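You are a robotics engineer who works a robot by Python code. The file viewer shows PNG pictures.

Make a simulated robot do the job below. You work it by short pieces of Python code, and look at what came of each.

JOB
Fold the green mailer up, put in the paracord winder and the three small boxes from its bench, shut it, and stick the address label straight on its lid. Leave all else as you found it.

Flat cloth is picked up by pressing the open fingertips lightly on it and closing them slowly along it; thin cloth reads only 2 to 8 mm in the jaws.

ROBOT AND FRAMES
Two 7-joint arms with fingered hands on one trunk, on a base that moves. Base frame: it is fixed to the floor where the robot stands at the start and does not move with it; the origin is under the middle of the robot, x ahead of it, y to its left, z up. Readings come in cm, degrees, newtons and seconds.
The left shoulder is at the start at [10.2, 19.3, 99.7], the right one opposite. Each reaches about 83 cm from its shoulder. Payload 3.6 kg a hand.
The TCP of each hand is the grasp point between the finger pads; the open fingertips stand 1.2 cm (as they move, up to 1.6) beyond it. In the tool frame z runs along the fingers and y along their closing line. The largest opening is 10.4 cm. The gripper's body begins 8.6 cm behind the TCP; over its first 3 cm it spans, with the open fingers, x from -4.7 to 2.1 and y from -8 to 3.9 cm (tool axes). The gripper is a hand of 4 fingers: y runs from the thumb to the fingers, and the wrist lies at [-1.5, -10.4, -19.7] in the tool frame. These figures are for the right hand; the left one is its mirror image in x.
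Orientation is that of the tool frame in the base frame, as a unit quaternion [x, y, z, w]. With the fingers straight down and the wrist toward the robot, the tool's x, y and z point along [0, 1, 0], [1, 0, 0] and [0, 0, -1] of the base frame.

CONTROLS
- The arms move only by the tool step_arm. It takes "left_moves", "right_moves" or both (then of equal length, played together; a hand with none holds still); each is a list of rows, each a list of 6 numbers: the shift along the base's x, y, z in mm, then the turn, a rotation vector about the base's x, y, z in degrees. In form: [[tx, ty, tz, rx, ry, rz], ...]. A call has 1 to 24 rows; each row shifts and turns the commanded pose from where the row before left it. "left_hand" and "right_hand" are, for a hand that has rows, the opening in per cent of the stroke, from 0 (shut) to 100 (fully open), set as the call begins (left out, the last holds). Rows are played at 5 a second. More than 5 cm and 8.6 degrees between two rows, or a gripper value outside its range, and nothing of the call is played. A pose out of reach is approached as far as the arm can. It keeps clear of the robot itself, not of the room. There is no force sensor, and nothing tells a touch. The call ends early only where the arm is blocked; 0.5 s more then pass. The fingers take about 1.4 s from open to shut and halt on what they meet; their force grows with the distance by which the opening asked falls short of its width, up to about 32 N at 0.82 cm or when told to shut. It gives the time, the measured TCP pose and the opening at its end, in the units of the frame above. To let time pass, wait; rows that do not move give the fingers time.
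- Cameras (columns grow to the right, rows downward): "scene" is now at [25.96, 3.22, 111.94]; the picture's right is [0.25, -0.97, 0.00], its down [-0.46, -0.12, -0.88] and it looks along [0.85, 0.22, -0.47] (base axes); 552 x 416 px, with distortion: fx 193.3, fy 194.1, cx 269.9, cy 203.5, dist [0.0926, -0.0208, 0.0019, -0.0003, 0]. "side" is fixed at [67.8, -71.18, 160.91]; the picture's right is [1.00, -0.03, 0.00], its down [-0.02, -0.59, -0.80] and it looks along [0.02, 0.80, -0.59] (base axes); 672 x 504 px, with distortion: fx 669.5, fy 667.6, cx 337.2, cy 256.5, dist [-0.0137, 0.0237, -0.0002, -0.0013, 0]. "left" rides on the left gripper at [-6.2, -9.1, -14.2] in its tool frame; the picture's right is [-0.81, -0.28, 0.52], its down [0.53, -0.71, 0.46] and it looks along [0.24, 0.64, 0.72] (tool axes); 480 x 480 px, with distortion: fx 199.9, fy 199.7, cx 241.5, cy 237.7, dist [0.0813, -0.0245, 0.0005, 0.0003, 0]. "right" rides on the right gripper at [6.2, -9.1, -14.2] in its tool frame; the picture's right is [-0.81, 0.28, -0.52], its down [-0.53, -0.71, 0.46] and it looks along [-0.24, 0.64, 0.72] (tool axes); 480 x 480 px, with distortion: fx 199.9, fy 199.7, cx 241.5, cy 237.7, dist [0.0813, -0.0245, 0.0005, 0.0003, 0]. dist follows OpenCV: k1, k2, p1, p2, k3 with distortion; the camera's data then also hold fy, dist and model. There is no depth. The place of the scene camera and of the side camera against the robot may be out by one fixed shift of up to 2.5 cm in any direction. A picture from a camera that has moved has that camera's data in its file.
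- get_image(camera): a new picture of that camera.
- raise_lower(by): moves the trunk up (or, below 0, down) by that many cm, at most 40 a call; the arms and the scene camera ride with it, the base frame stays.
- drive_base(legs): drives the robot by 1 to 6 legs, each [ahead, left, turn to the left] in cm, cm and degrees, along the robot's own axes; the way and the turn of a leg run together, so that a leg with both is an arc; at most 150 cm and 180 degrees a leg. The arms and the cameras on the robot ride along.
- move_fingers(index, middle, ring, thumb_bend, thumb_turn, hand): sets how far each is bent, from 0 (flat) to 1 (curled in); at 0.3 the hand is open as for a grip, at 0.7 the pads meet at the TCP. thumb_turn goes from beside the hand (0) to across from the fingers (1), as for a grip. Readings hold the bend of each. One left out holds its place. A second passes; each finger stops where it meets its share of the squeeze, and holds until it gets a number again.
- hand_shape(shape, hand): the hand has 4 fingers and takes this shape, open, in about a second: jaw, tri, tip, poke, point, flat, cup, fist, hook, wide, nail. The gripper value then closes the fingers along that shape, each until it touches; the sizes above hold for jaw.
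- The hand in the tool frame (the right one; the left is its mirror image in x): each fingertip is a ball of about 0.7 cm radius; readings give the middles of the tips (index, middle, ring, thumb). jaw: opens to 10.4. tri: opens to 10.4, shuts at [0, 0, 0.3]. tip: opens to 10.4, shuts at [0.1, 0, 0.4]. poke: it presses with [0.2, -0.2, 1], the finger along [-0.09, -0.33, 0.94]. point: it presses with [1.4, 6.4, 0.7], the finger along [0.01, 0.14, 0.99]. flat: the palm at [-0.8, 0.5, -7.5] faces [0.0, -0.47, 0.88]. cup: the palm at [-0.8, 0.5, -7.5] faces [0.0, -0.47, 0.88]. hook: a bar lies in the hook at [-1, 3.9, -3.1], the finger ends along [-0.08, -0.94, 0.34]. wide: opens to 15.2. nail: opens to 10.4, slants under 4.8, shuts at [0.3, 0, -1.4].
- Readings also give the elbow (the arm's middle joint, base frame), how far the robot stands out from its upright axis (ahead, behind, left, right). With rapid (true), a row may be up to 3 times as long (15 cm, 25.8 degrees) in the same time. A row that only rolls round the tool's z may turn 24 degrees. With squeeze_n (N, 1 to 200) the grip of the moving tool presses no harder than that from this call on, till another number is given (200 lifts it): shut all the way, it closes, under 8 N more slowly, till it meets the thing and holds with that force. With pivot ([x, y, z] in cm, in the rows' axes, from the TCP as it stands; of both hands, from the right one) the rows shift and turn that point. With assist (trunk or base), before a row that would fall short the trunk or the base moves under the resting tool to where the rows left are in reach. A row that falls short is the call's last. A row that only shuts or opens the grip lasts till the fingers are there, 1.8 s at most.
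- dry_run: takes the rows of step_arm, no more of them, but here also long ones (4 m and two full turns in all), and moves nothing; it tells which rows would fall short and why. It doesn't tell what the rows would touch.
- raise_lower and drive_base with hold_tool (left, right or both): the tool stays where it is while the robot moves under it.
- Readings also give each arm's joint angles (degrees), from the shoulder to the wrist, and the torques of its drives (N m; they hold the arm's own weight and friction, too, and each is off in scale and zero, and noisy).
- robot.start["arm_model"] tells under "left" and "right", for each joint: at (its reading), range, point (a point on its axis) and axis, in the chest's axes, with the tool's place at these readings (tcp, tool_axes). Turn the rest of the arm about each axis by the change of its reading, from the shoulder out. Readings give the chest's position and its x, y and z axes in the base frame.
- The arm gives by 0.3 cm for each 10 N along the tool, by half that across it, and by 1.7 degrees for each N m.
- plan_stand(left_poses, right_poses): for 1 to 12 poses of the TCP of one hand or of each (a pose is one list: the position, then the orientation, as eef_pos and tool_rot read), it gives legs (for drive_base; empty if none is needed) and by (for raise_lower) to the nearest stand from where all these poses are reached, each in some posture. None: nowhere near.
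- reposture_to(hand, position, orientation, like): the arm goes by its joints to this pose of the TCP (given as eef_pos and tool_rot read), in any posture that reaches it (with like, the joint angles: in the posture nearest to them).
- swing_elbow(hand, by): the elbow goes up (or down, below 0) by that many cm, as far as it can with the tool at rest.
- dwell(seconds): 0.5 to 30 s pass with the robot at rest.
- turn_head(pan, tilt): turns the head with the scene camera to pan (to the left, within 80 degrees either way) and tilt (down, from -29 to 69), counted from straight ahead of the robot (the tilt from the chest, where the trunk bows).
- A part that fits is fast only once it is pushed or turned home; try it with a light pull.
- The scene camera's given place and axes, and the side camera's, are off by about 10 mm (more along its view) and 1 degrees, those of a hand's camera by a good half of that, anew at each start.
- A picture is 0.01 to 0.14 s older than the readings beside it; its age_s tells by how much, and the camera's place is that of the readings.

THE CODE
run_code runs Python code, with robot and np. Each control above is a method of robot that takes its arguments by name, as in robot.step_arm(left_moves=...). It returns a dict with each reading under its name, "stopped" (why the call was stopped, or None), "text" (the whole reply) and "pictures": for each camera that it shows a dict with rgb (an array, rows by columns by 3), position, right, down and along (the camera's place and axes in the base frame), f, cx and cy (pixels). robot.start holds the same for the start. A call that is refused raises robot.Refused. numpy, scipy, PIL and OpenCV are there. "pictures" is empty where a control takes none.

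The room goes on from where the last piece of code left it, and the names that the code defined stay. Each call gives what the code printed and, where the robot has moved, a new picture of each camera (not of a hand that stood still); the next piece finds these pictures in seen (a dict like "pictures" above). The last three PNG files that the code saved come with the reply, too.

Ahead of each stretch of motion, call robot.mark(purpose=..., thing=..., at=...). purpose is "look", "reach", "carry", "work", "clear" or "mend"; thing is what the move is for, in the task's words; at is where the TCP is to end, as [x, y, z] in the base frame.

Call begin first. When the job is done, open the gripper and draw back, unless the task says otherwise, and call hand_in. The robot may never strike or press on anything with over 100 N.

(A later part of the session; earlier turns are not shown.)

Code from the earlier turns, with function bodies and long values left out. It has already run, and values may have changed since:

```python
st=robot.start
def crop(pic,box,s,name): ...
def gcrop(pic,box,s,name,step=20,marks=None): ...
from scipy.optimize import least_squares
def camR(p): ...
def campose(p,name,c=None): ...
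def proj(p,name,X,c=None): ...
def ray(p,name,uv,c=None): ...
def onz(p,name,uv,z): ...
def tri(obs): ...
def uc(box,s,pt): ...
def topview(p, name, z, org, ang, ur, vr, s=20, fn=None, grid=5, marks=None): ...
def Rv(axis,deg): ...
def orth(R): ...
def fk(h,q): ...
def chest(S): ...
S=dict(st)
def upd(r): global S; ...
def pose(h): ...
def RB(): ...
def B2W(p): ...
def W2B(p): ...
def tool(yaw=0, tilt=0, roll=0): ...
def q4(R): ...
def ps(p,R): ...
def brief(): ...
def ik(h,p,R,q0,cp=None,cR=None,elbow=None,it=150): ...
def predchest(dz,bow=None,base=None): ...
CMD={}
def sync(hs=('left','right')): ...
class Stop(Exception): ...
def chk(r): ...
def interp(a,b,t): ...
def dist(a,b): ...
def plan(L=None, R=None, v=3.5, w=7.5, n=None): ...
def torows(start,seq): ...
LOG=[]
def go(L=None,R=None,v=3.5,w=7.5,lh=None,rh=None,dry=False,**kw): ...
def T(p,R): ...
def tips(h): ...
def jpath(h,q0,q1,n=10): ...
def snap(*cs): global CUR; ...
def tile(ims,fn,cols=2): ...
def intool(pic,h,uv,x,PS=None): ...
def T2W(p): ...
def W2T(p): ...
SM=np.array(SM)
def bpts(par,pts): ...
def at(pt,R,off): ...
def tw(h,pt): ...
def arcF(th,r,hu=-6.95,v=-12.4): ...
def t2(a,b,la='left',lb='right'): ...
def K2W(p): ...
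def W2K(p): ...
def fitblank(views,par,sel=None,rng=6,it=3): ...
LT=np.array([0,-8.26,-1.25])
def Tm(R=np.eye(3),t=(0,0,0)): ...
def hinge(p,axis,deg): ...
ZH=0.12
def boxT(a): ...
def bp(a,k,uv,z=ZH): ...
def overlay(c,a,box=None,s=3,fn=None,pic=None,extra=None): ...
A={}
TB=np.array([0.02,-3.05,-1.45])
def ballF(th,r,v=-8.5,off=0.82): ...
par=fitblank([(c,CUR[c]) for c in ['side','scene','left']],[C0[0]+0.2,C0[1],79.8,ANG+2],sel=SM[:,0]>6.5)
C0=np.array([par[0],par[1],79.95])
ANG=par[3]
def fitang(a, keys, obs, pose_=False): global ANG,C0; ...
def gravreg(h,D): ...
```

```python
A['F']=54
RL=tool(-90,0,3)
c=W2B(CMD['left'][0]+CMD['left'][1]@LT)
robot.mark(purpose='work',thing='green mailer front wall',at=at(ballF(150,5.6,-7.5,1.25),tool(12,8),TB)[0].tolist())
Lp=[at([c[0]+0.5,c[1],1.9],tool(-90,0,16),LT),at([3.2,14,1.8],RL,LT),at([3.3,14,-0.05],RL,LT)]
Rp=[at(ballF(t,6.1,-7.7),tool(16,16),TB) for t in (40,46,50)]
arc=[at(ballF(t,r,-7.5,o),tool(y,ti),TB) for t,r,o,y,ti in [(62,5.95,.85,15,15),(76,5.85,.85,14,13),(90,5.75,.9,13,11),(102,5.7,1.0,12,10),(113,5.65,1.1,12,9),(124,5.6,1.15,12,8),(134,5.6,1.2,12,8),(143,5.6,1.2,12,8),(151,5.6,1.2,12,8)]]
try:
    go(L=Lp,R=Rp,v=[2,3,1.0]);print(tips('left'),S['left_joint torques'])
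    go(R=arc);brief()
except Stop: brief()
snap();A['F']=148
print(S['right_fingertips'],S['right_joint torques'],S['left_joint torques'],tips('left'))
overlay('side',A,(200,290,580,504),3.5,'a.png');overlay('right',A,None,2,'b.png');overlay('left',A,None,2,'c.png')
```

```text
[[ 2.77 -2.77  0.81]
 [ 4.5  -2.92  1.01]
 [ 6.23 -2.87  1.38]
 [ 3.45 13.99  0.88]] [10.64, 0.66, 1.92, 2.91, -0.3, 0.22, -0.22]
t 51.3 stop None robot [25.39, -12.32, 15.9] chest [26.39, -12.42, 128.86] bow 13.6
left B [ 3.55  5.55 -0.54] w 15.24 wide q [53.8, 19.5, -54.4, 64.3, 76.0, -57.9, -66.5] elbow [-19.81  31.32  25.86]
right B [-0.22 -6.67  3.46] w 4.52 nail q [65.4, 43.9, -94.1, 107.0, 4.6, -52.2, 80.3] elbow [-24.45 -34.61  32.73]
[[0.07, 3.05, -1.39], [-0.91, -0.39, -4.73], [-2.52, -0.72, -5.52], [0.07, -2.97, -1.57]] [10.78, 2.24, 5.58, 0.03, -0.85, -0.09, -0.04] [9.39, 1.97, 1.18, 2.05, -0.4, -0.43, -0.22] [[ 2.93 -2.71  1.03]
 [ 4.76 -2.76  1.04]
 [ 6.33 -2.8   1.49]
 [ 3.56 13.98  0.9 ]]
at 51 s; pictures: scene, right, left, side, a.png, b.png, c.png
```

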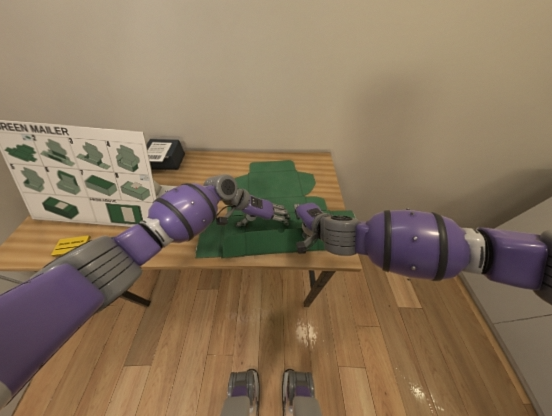

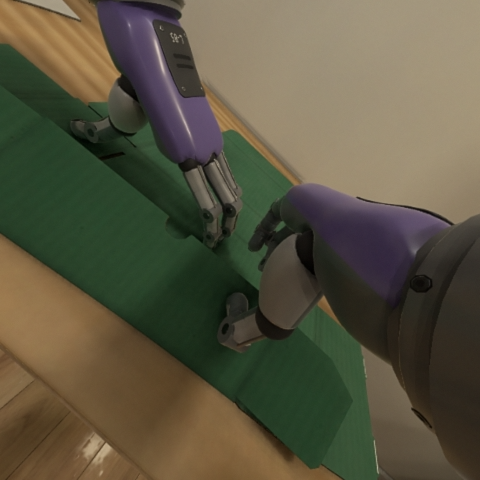

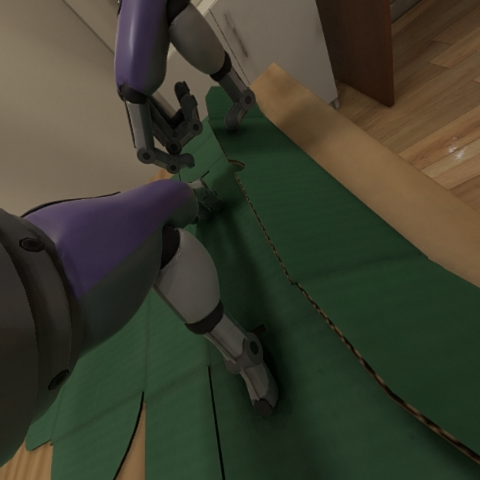

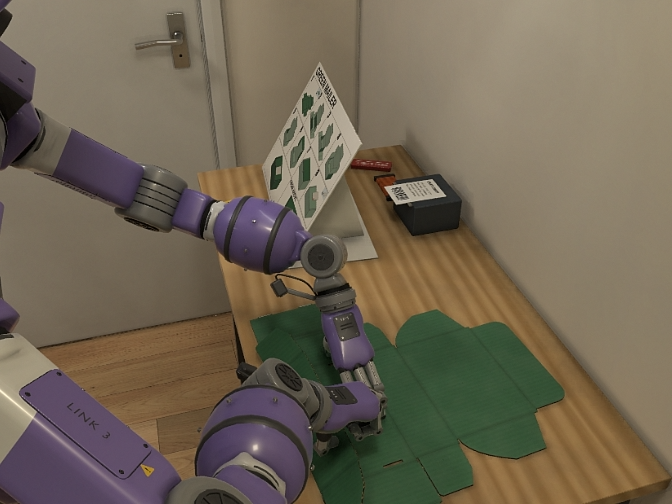

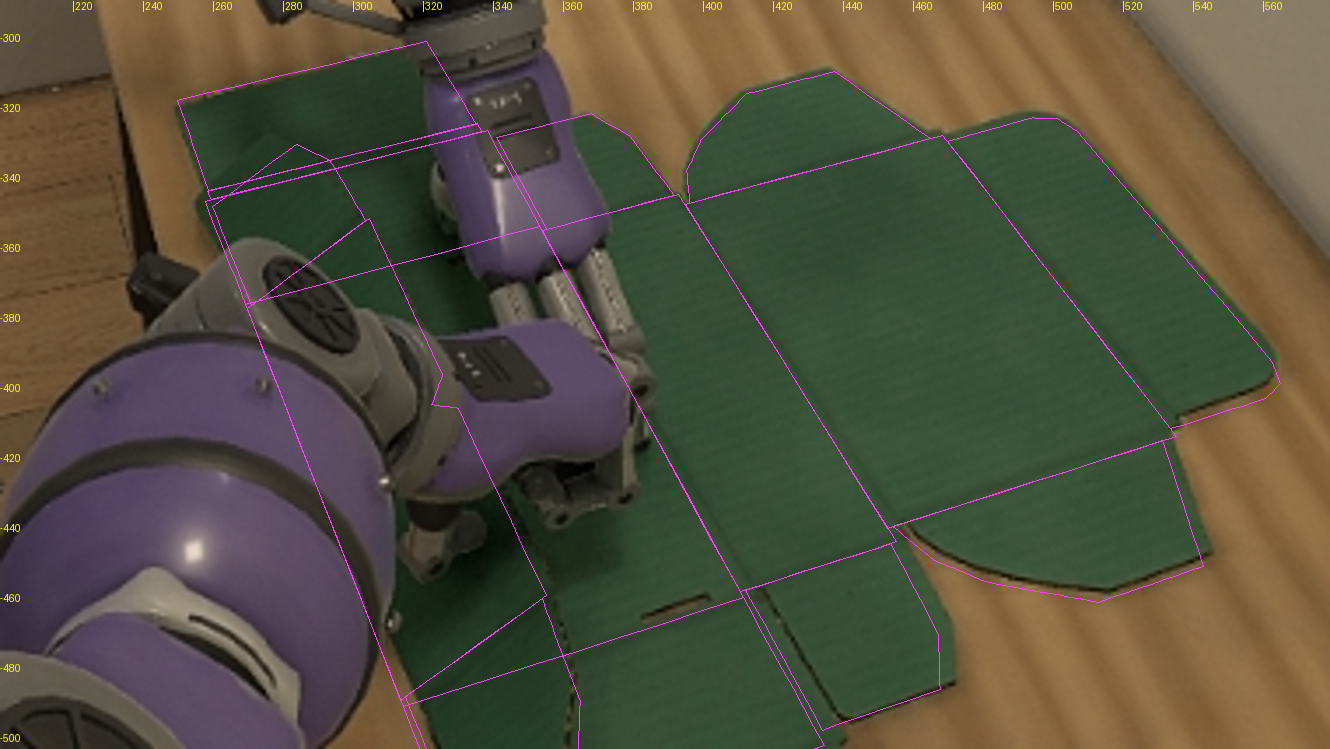

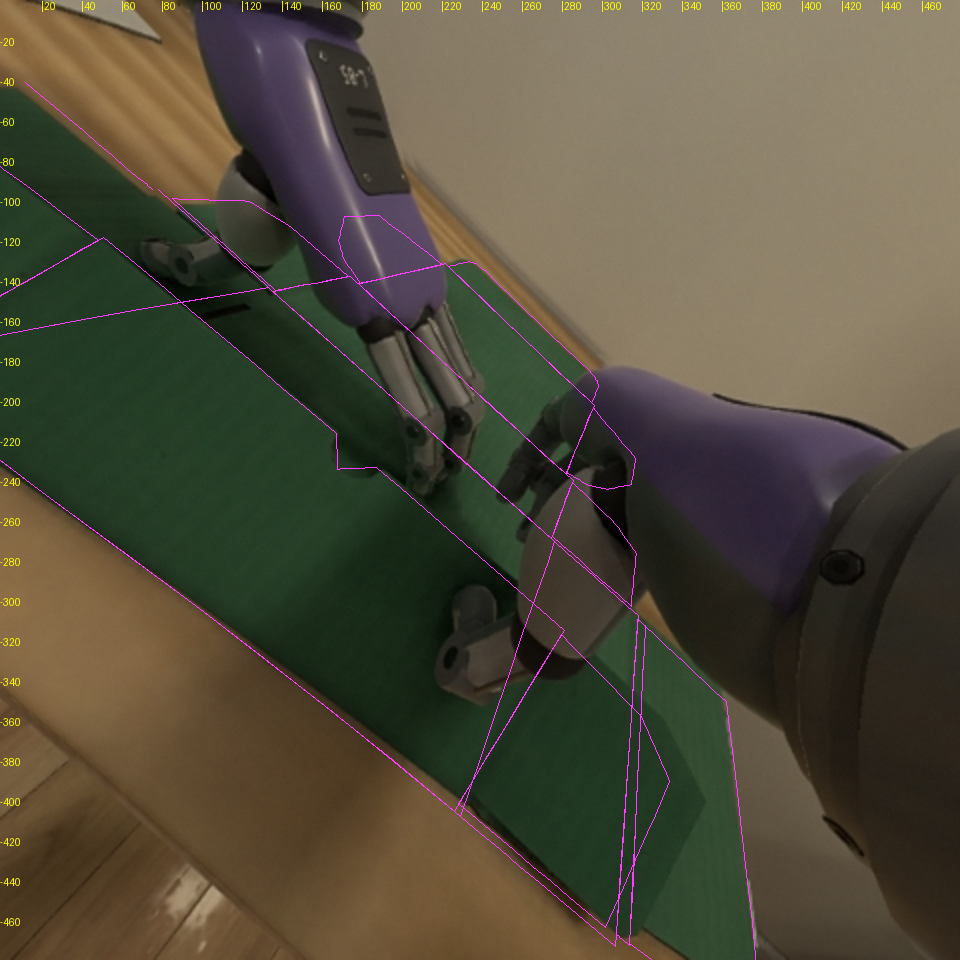

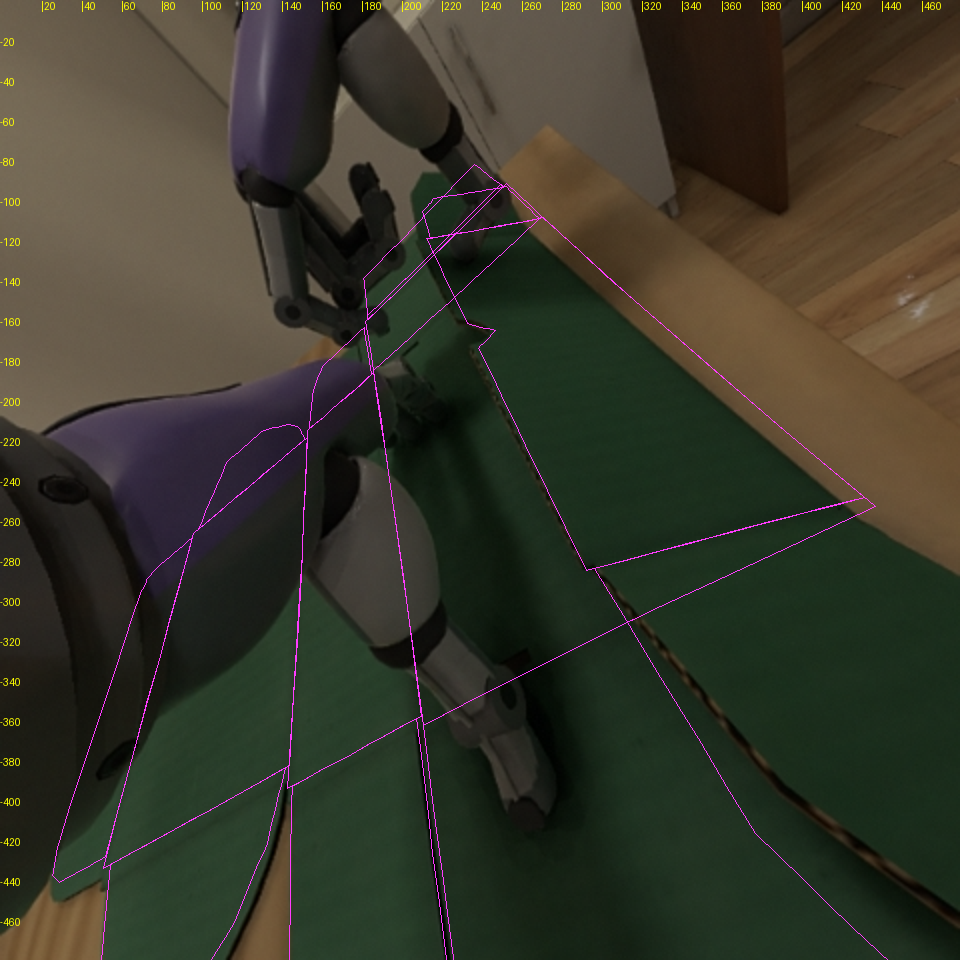

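```python
def refit(cs=('side','scene','left'),sel=None,d=(0,0,0)):
    global C0,ANG
    par=fitblank([(c,CUR[c]) for c in cs],[C0[0]+d[0],C0[1]+d[1],79.85,ANG+d[2]],sel=sel)
    C0=np.array([par[0],par[1],79.95]);ANG=par[3];print('K',W2K(C0),ANG)
refit(sel=SM[:,0]>6.5,d=(0.3,0,1))
try:
    go(R=[at(ballF(t,r,-7.5,o),tool(y,ti),TB) for t,r,o,y,ti in [(135,5.7,1.2,11,8),(118,5.7,1.15,10,8),(100,5.7,1.0,10,8),(85,5.8,.9,10,8),(72,5.9,.9,10,8)]])
except Stop: brief()
snap();A['F']=86
print(S['right_joint torques'])
overlay('side',A,(200,290,580,504),3.5,'a.png');overlay('right',A,None,2,'b.png');overlay('left',A,None,2,'c.png')
```

```text
fit [69.84 -3.09 79.81 20.28] 0.29 [81, 68, 9]
K [11.51 23.64  0.05] 20.2777135976091
[8.2, 3.71, 5.35, 3.53, -0.7, 0.09, 0.06]
at 53 s; pictures: scene, right, side, a.png, b.png, c.png
```

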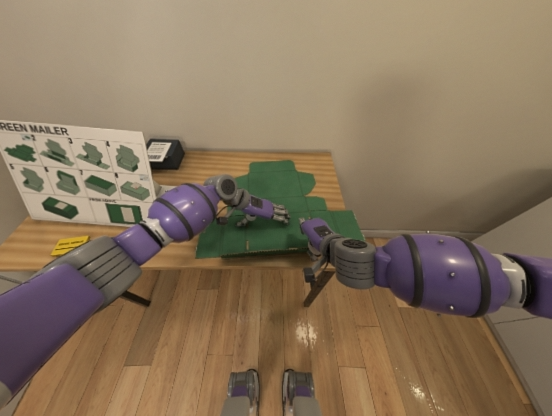

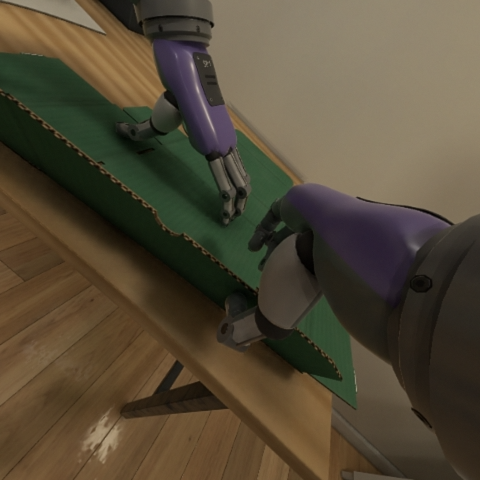

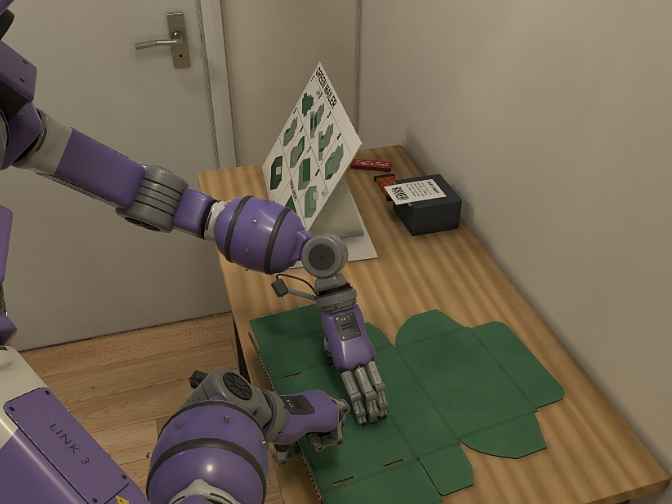

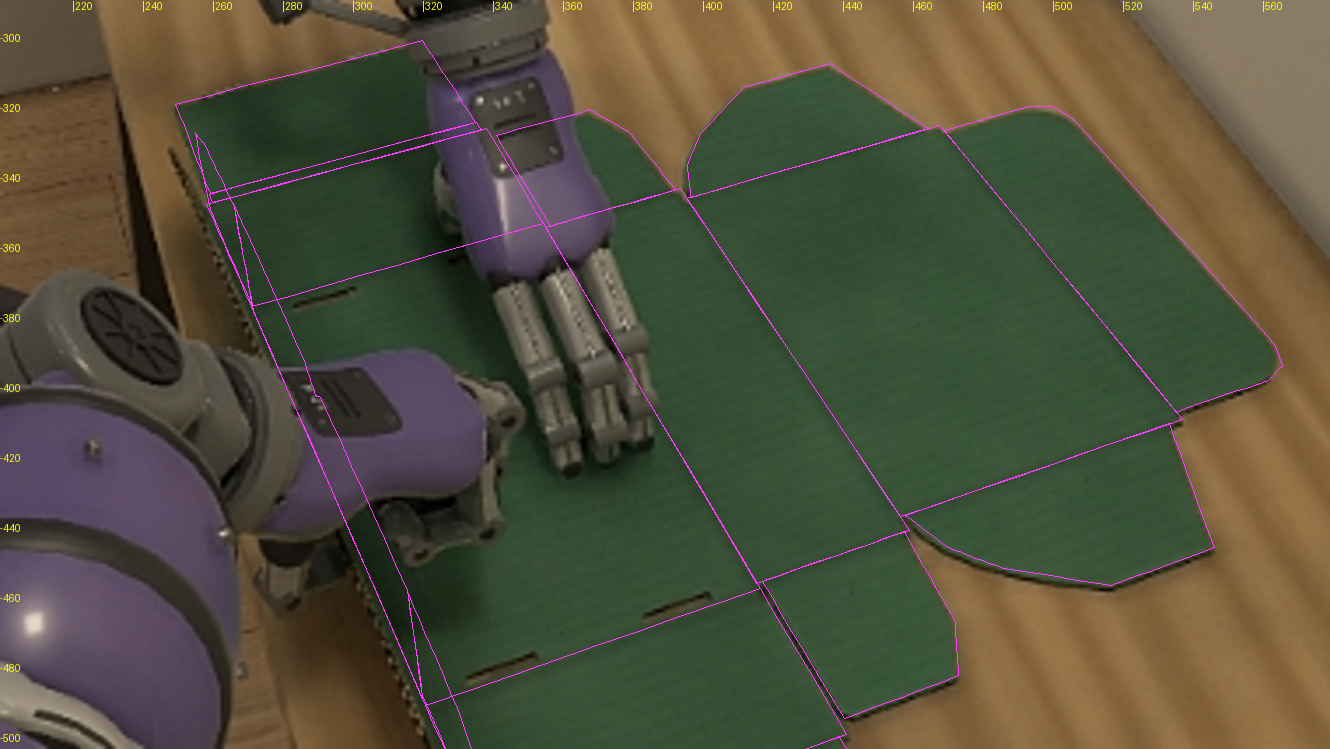

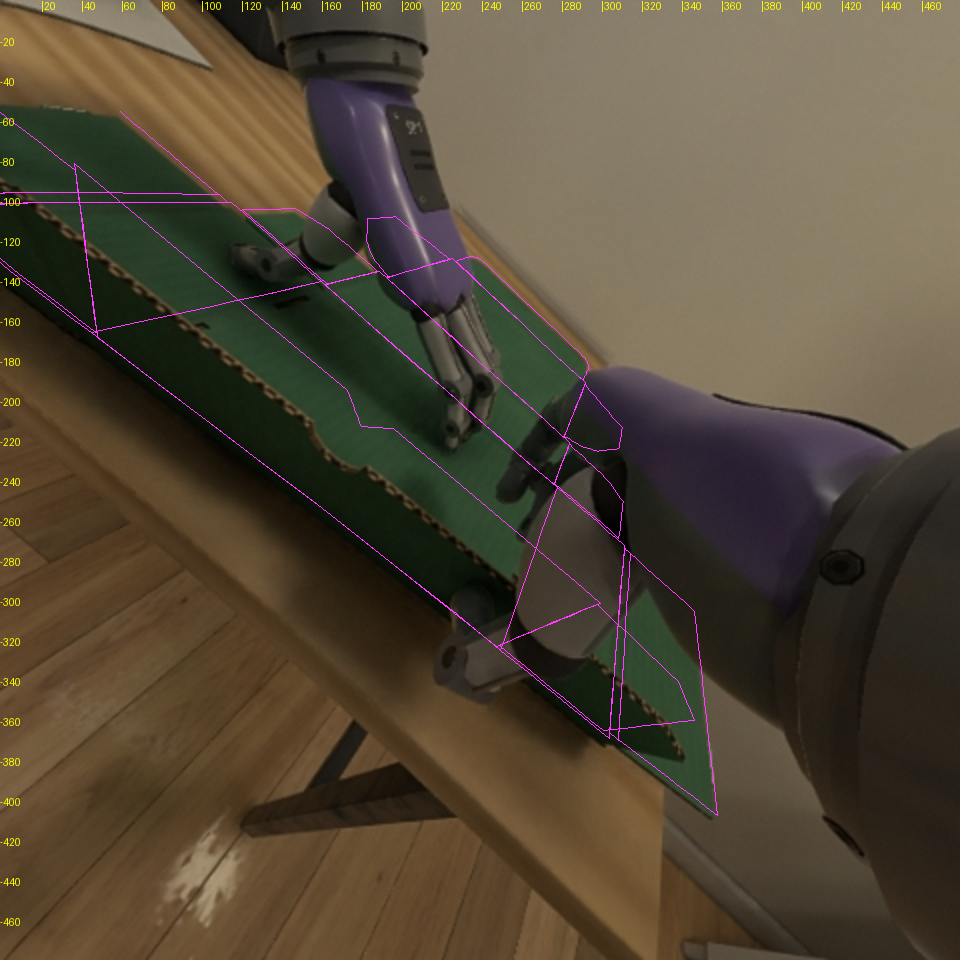

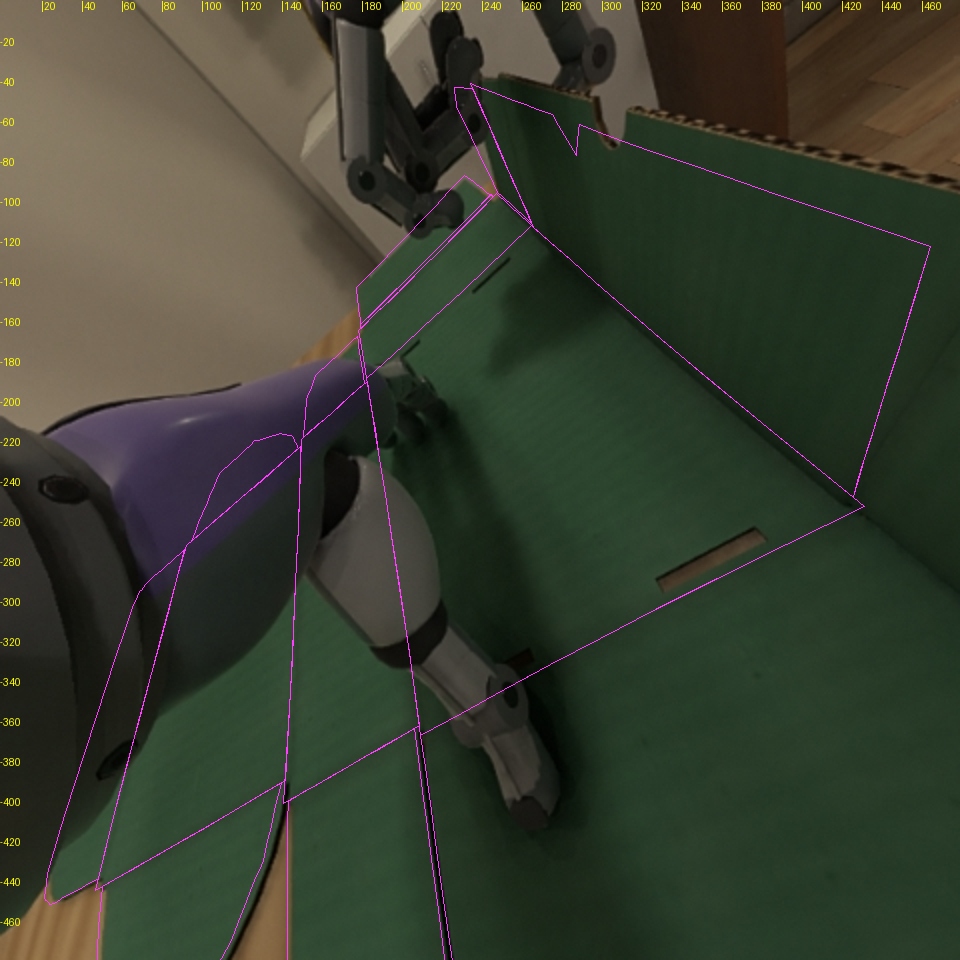

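```python
fitang(A,['F'],[('left','F',(-14.6,1),(313,55)),('left','F',(-14.6,-1),(297,48))])
fitang(A,['F'],[('right','F',(-14.6,1),(155,212)),('right','F',(-14.6,-1),(181,234))])
fitang(A,['F'],[('side','eFL',(-12.85,18.2),(200+171/3.5,290+150/3.5))])
print('ball',W2B(tw('right',TB)))
b=W2B(tw('right',TB));t=np.radians(A['F']);print('gap',-(b[0]+7.4)*np.sin(t)-(b[2]-ZH)*np.cos(t))
def tres(h,D=None):
    D=D or S;G,J=gravreg(h,D);return (np.array(D[h+'_joint torques'])-G@[22,10,8,0.5]).round(1)
print(tres('right'),tres('right',LOG[-1]))
gcrop(CUR['right'],(200,270,280,360),11,'b.png')
```

```text
{'F': np.float64(76.3)} [] res [-4.1 -8.  -3.8 -4.5]
{'F': np.float64(70.3)} [] res [-2.2 -1.9 -2.7 -3.5]
{'F': np.float64(71.8)} [] res [-1.2 -2.2]
ball [-10.02  -7.45   5.55]
gap 0.7908695901718696
[-0.1  1.   0.8 -0.1 -0.3 -0.   0. ] [-0.1  1.   0.8 -0.1 -0.3 -0.   0. ]
at 53 s; pictures: b.png
```

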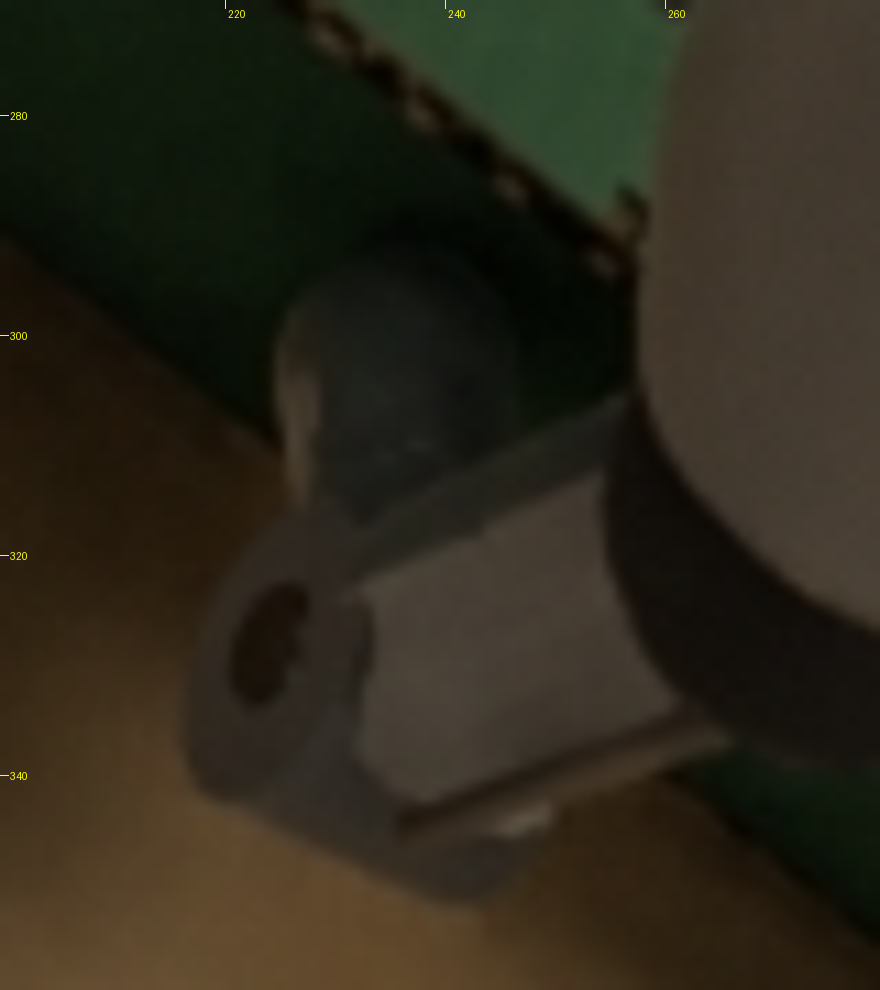

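```python
robot.mark(purpose='work',thing='green mailer front wall',at=at(ballF(163,5.6,-7.5,1.2),tool(10,8),TB)[0].tolist())
try:
    go(R=[at(ballF(t,r,-7.5,o),tool(10,8),TB) for t,r,o in [(85,5.8,.9),(102,5.7,1.0),(119,5.7,1.1),(135,5.7,1.2),(148,5.7,1.2),(158,5.7,1.2),(164,5.7,1.2)]])
    print(tres('right'),W2B(tw('right',TB)))
    snap();A['F']=160
    fr=S['right_joint torques']
    chk(robot.dwell(seconds=3));print(tres('right'),W2B(tw('right',TB)))
except Stop: brief()
snap()
overlay('side',A,(200,290,580,504),3.5,'a.png');overlay('right',A,None,2,'b.png');overlay('left',A,None,2,'c.png')
```

```text
[-2.7 -0.7 -2.  -6.7 -0.7 -0.  -0. ] [-2.79 -7.36  4.29]
[-3.7 -0.8 -2.3 -5.3 -0.4  0.2  0.1] [-2.47 -7.46  4.24]
at 58 s; pictures: scene, right, side, a.png, b.png, c.png
```

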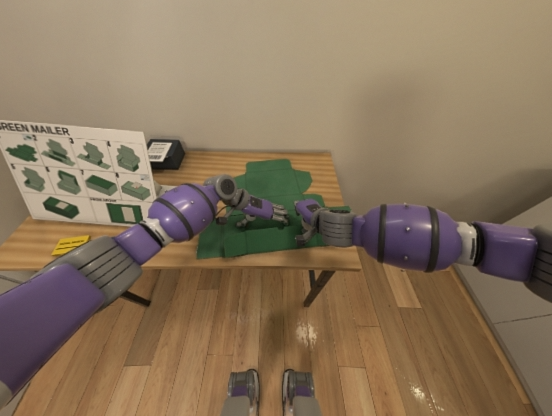

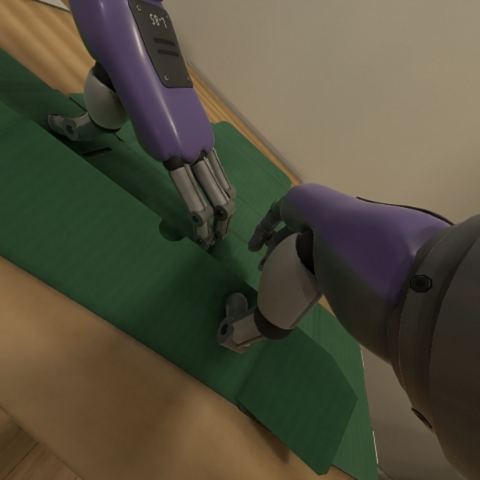

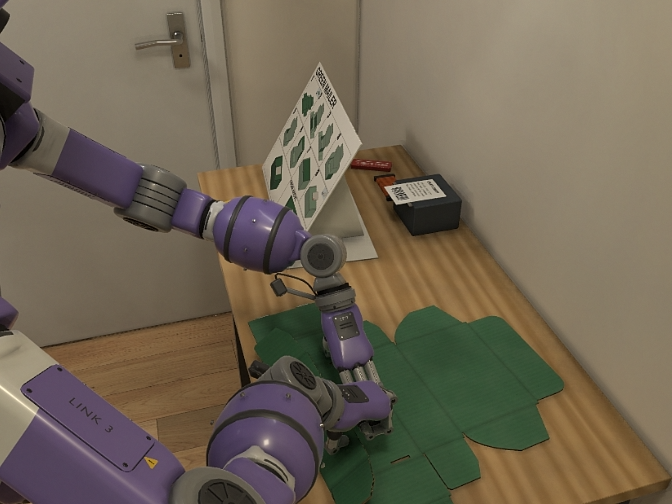

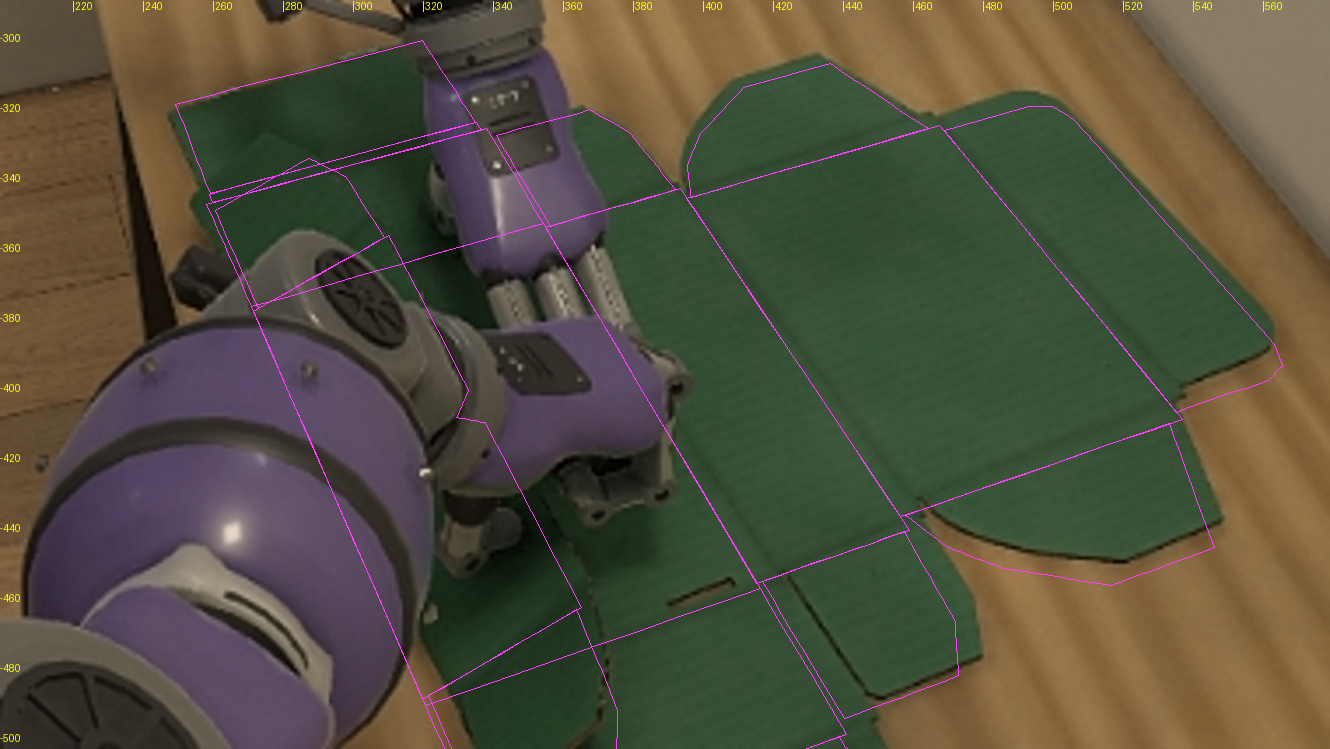

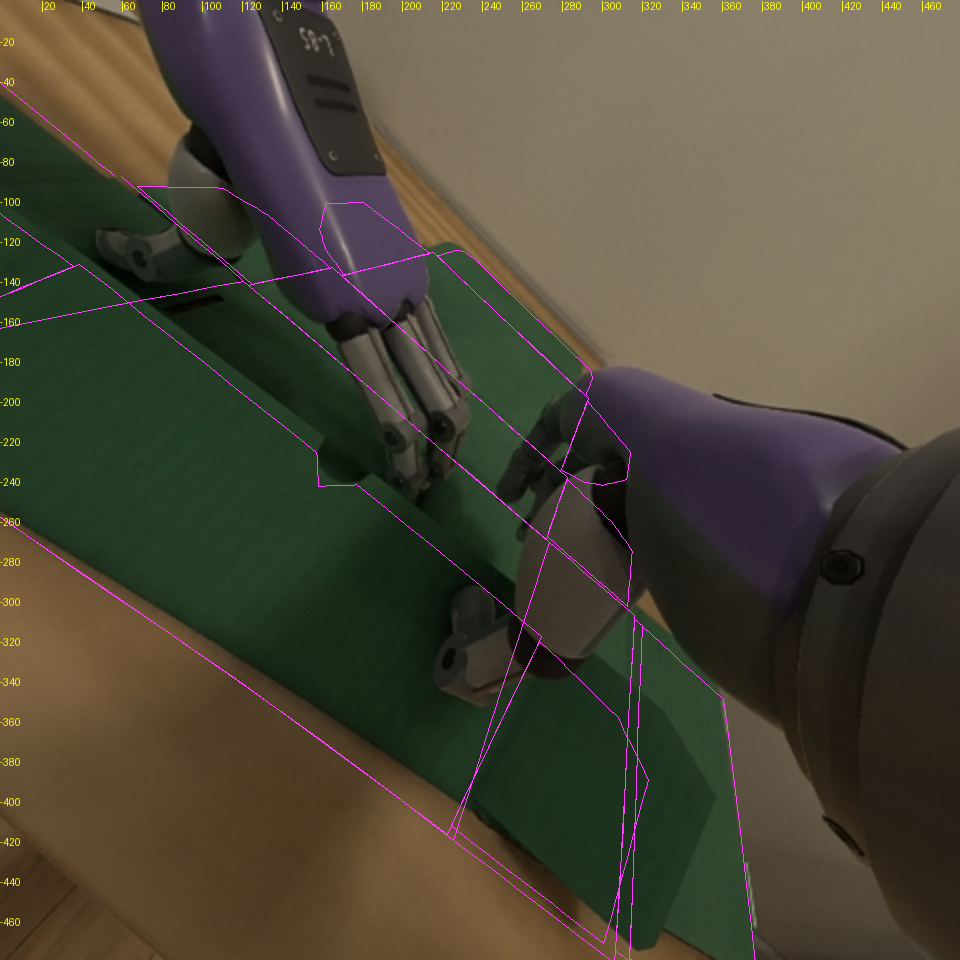

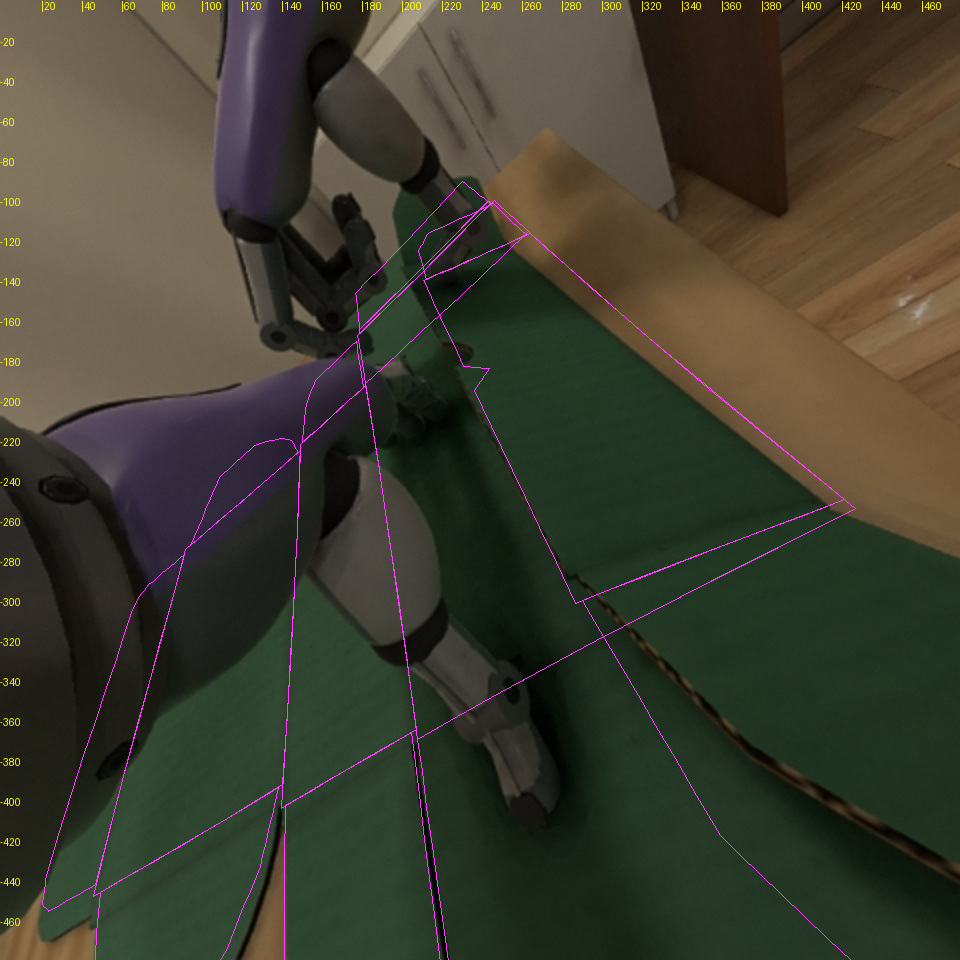

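```python
refit(sel=SM[:,0]>6.5,d=(0.4,0.2,2.2))
print('ball',W2B(tw('right',TB)))
try:
    go(R=[at(ballF(t,r,-7.5,o),tool(8,ti),TB) for t,r,o,ti in [(148,5.4,1.2,8),(135,5.6,1.2,8),(118,5.7,1.15,8),(100,5.7,1.0,8),(83,5.8,.9,9),(68,5.9,.9,11),(60,6,.9,13)]])
except Stop: brief()
snap();A['F']=76
print(tres('right'))
overlay('side',A,(200,290,580,504),3.5,'a.png');overlay('right',A,None,2,'b.png');overlay('left',A,None,2,'c.png')
```

```text
fit [70.46 -2.91 79.95 22.85] 0.28 [80, 60, 7]
K [12.16 23.64  0.05] 22.852556960568634
ball [-3.44 -7.26  4.24]
[ 0.8  0.5  0.8  0.2 -0.1 -0.  -0. ]
at 60 s; pictures: scene, right, side, a.png, b.png, c.png
```

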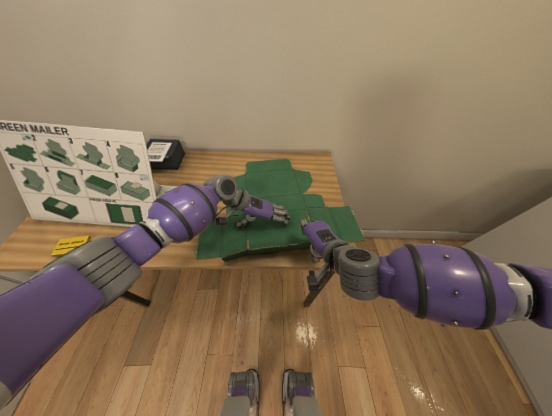

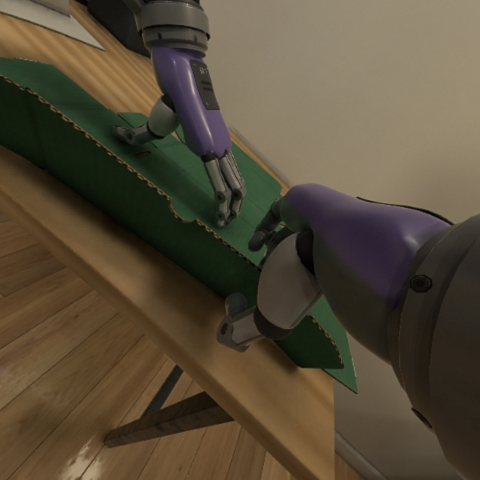

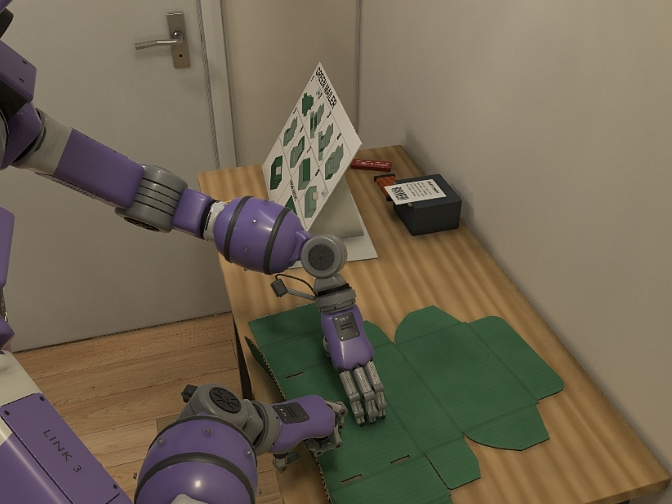

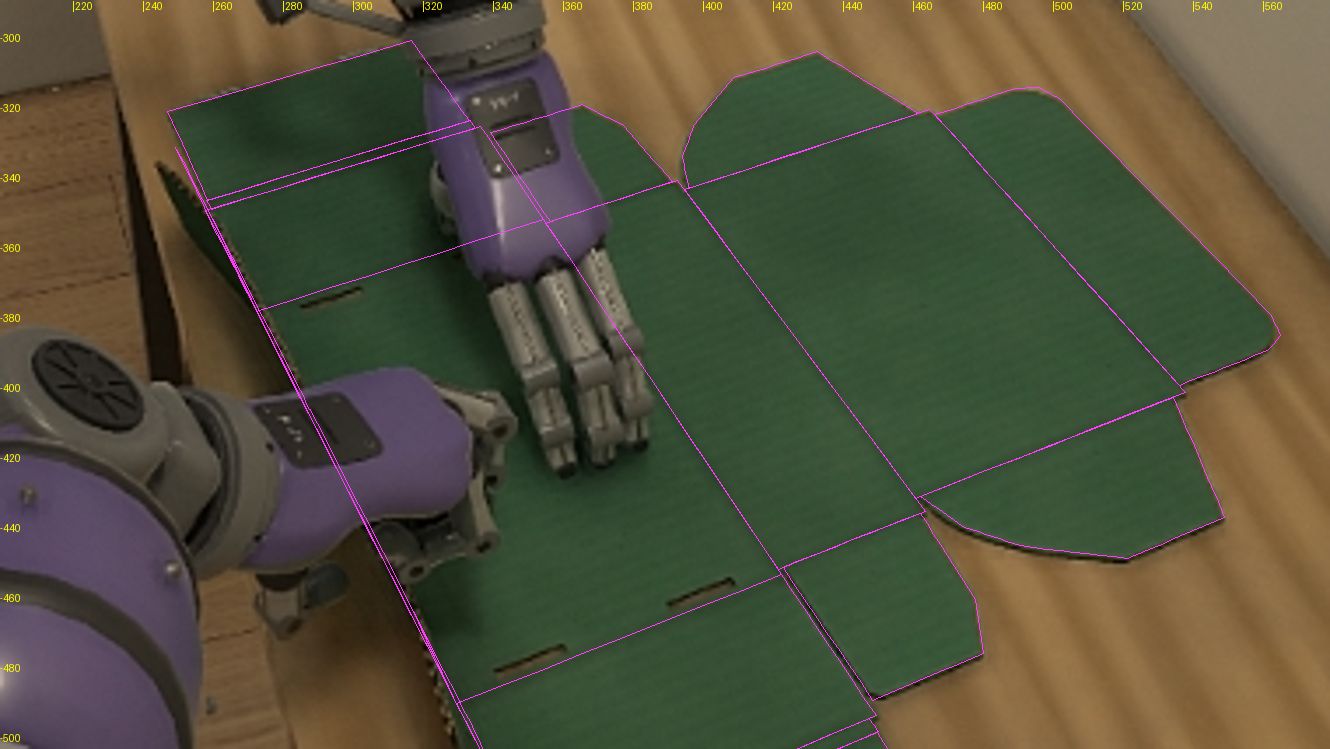

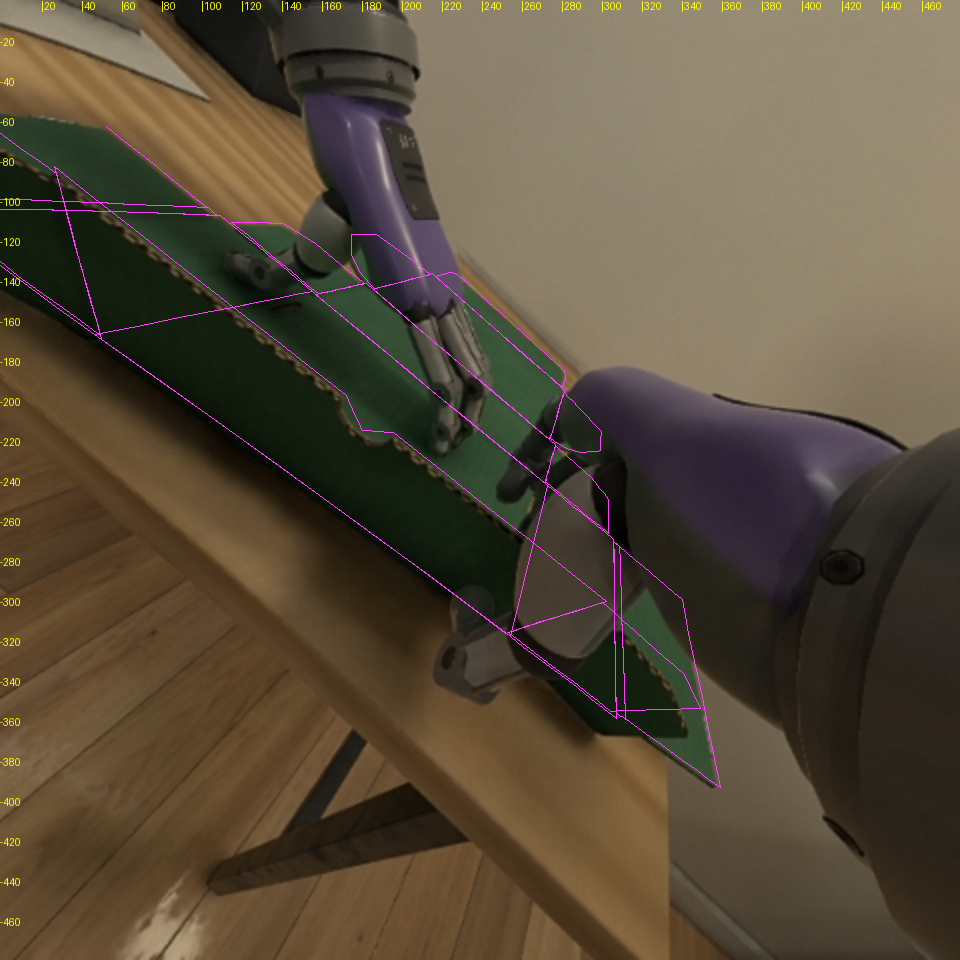

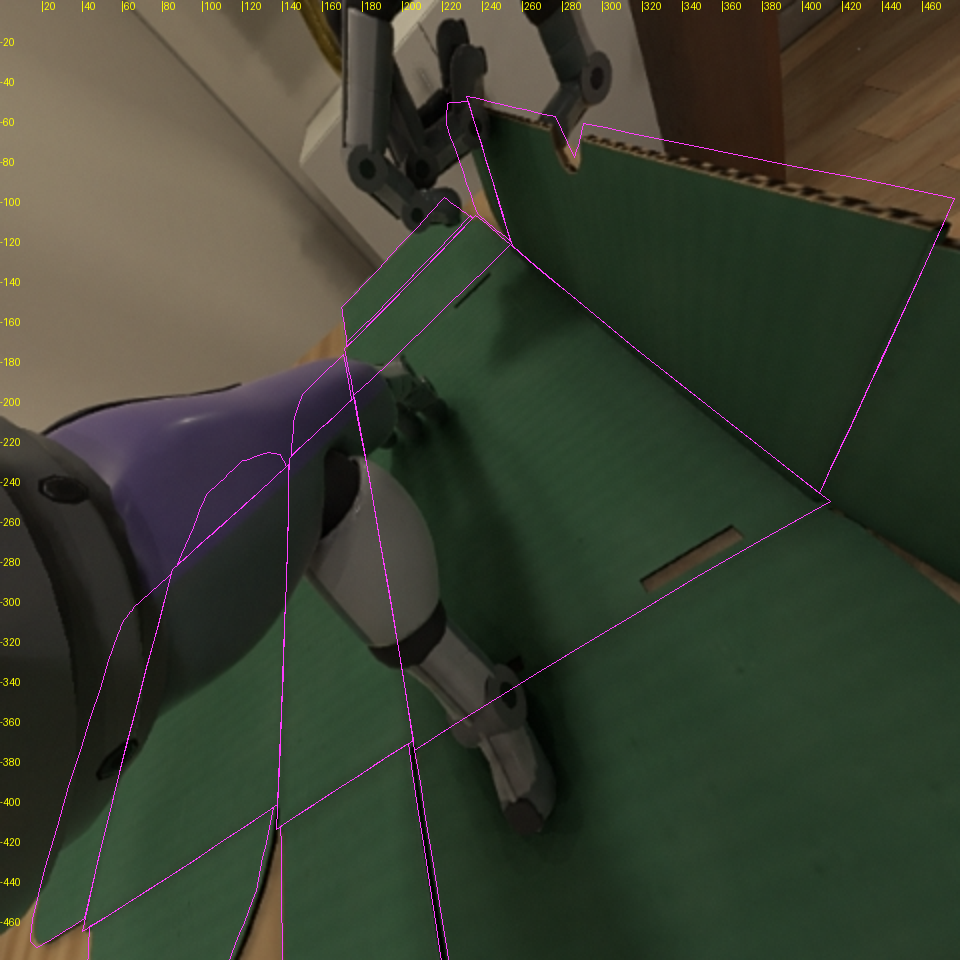

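```python
A.update(F=74,eFL=-12,eFR=-12)
PN=np.array([0.2,0,-1.4])
Rp_=tool(0,16);pin=bp(A,'F',(-12.7,-7.0))[0]
robot.mark(purpose='reach',thing='green mailer front wall',at=at(pin,Rp_,PN)[0].tolist())
try:
    go(R=[interp(CMD['right'],at(pin,Rp_,PN),t) for t in (0.3,0.6,0.85,1,1)],rh=0)
    print(S['right_width'],S['right_fingertips'],tips('right'))
    d=K2W([6.5,13.6,0])-C0;d[2]=0;print(d)
    aL,aR=CMD['left'],CMD['right'];up=np.array([0,0,2.0])
    robot.mark(purpose='carry',thing='green mailer',at=(aR[0]+d).tolist())
    cl=W2B(aL[0]+aL[1]@LT);endL=at([2.5,13.5,2.0],tool(-90,0,15),LT);endL=(endL[0]+d,endL[1])
    ts=[0,0.05,0.15,0.3,0.45,0.6,0.75,0.88,0.96,1]
    go(L=[interp((aL[0]+up,aL[1]),endL,t) for t in ts],R=[(aR[0]+d*t,aR[1]) for t in ts])
    brief()
except Stop: brief()
snap();C0=C0+d
overlay('side',A,(200,290,580,504),3.5,'a.png');overlay('scene',A,(170,130,420,330),5,'b.png')
```

```text
2.37 [[0.39, 1.06, -1.34], [-0.84, -0.38, -4.8], [-2.52, -0.72, -5.52], [0.03, -2.84, -1.51]] [[ -7.6   -6.64   5.66]
 [ -9.93  -7.87   8.59]
 [-10.45  -9.55   9.19]
 [-11.39  -7.02   4.74]]
[ -2.88 -11.16   0.  ]
t 64.2 stop None robot [25.39, -12.32, 16.0] chest [26.47, -12.28, 128.94] bow 13.7
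left B [-4.17 -4.    0.79] w 15.22 wide q [45.8, 16.6, -62.4, 87.3, 41.6, -50.1, -33.8] elbow [-22.03  31.67  22.79]
right B [-15.22 -15.93   4.36] w 0.02 nail q [45.2, 68.5, -94.3, 126.9, -31.9, -57.0, 103.2] elbow [-40.97 -39.47  36.19]
at 64 s; pictures: scene, right, left, side, a.png, b.png
```

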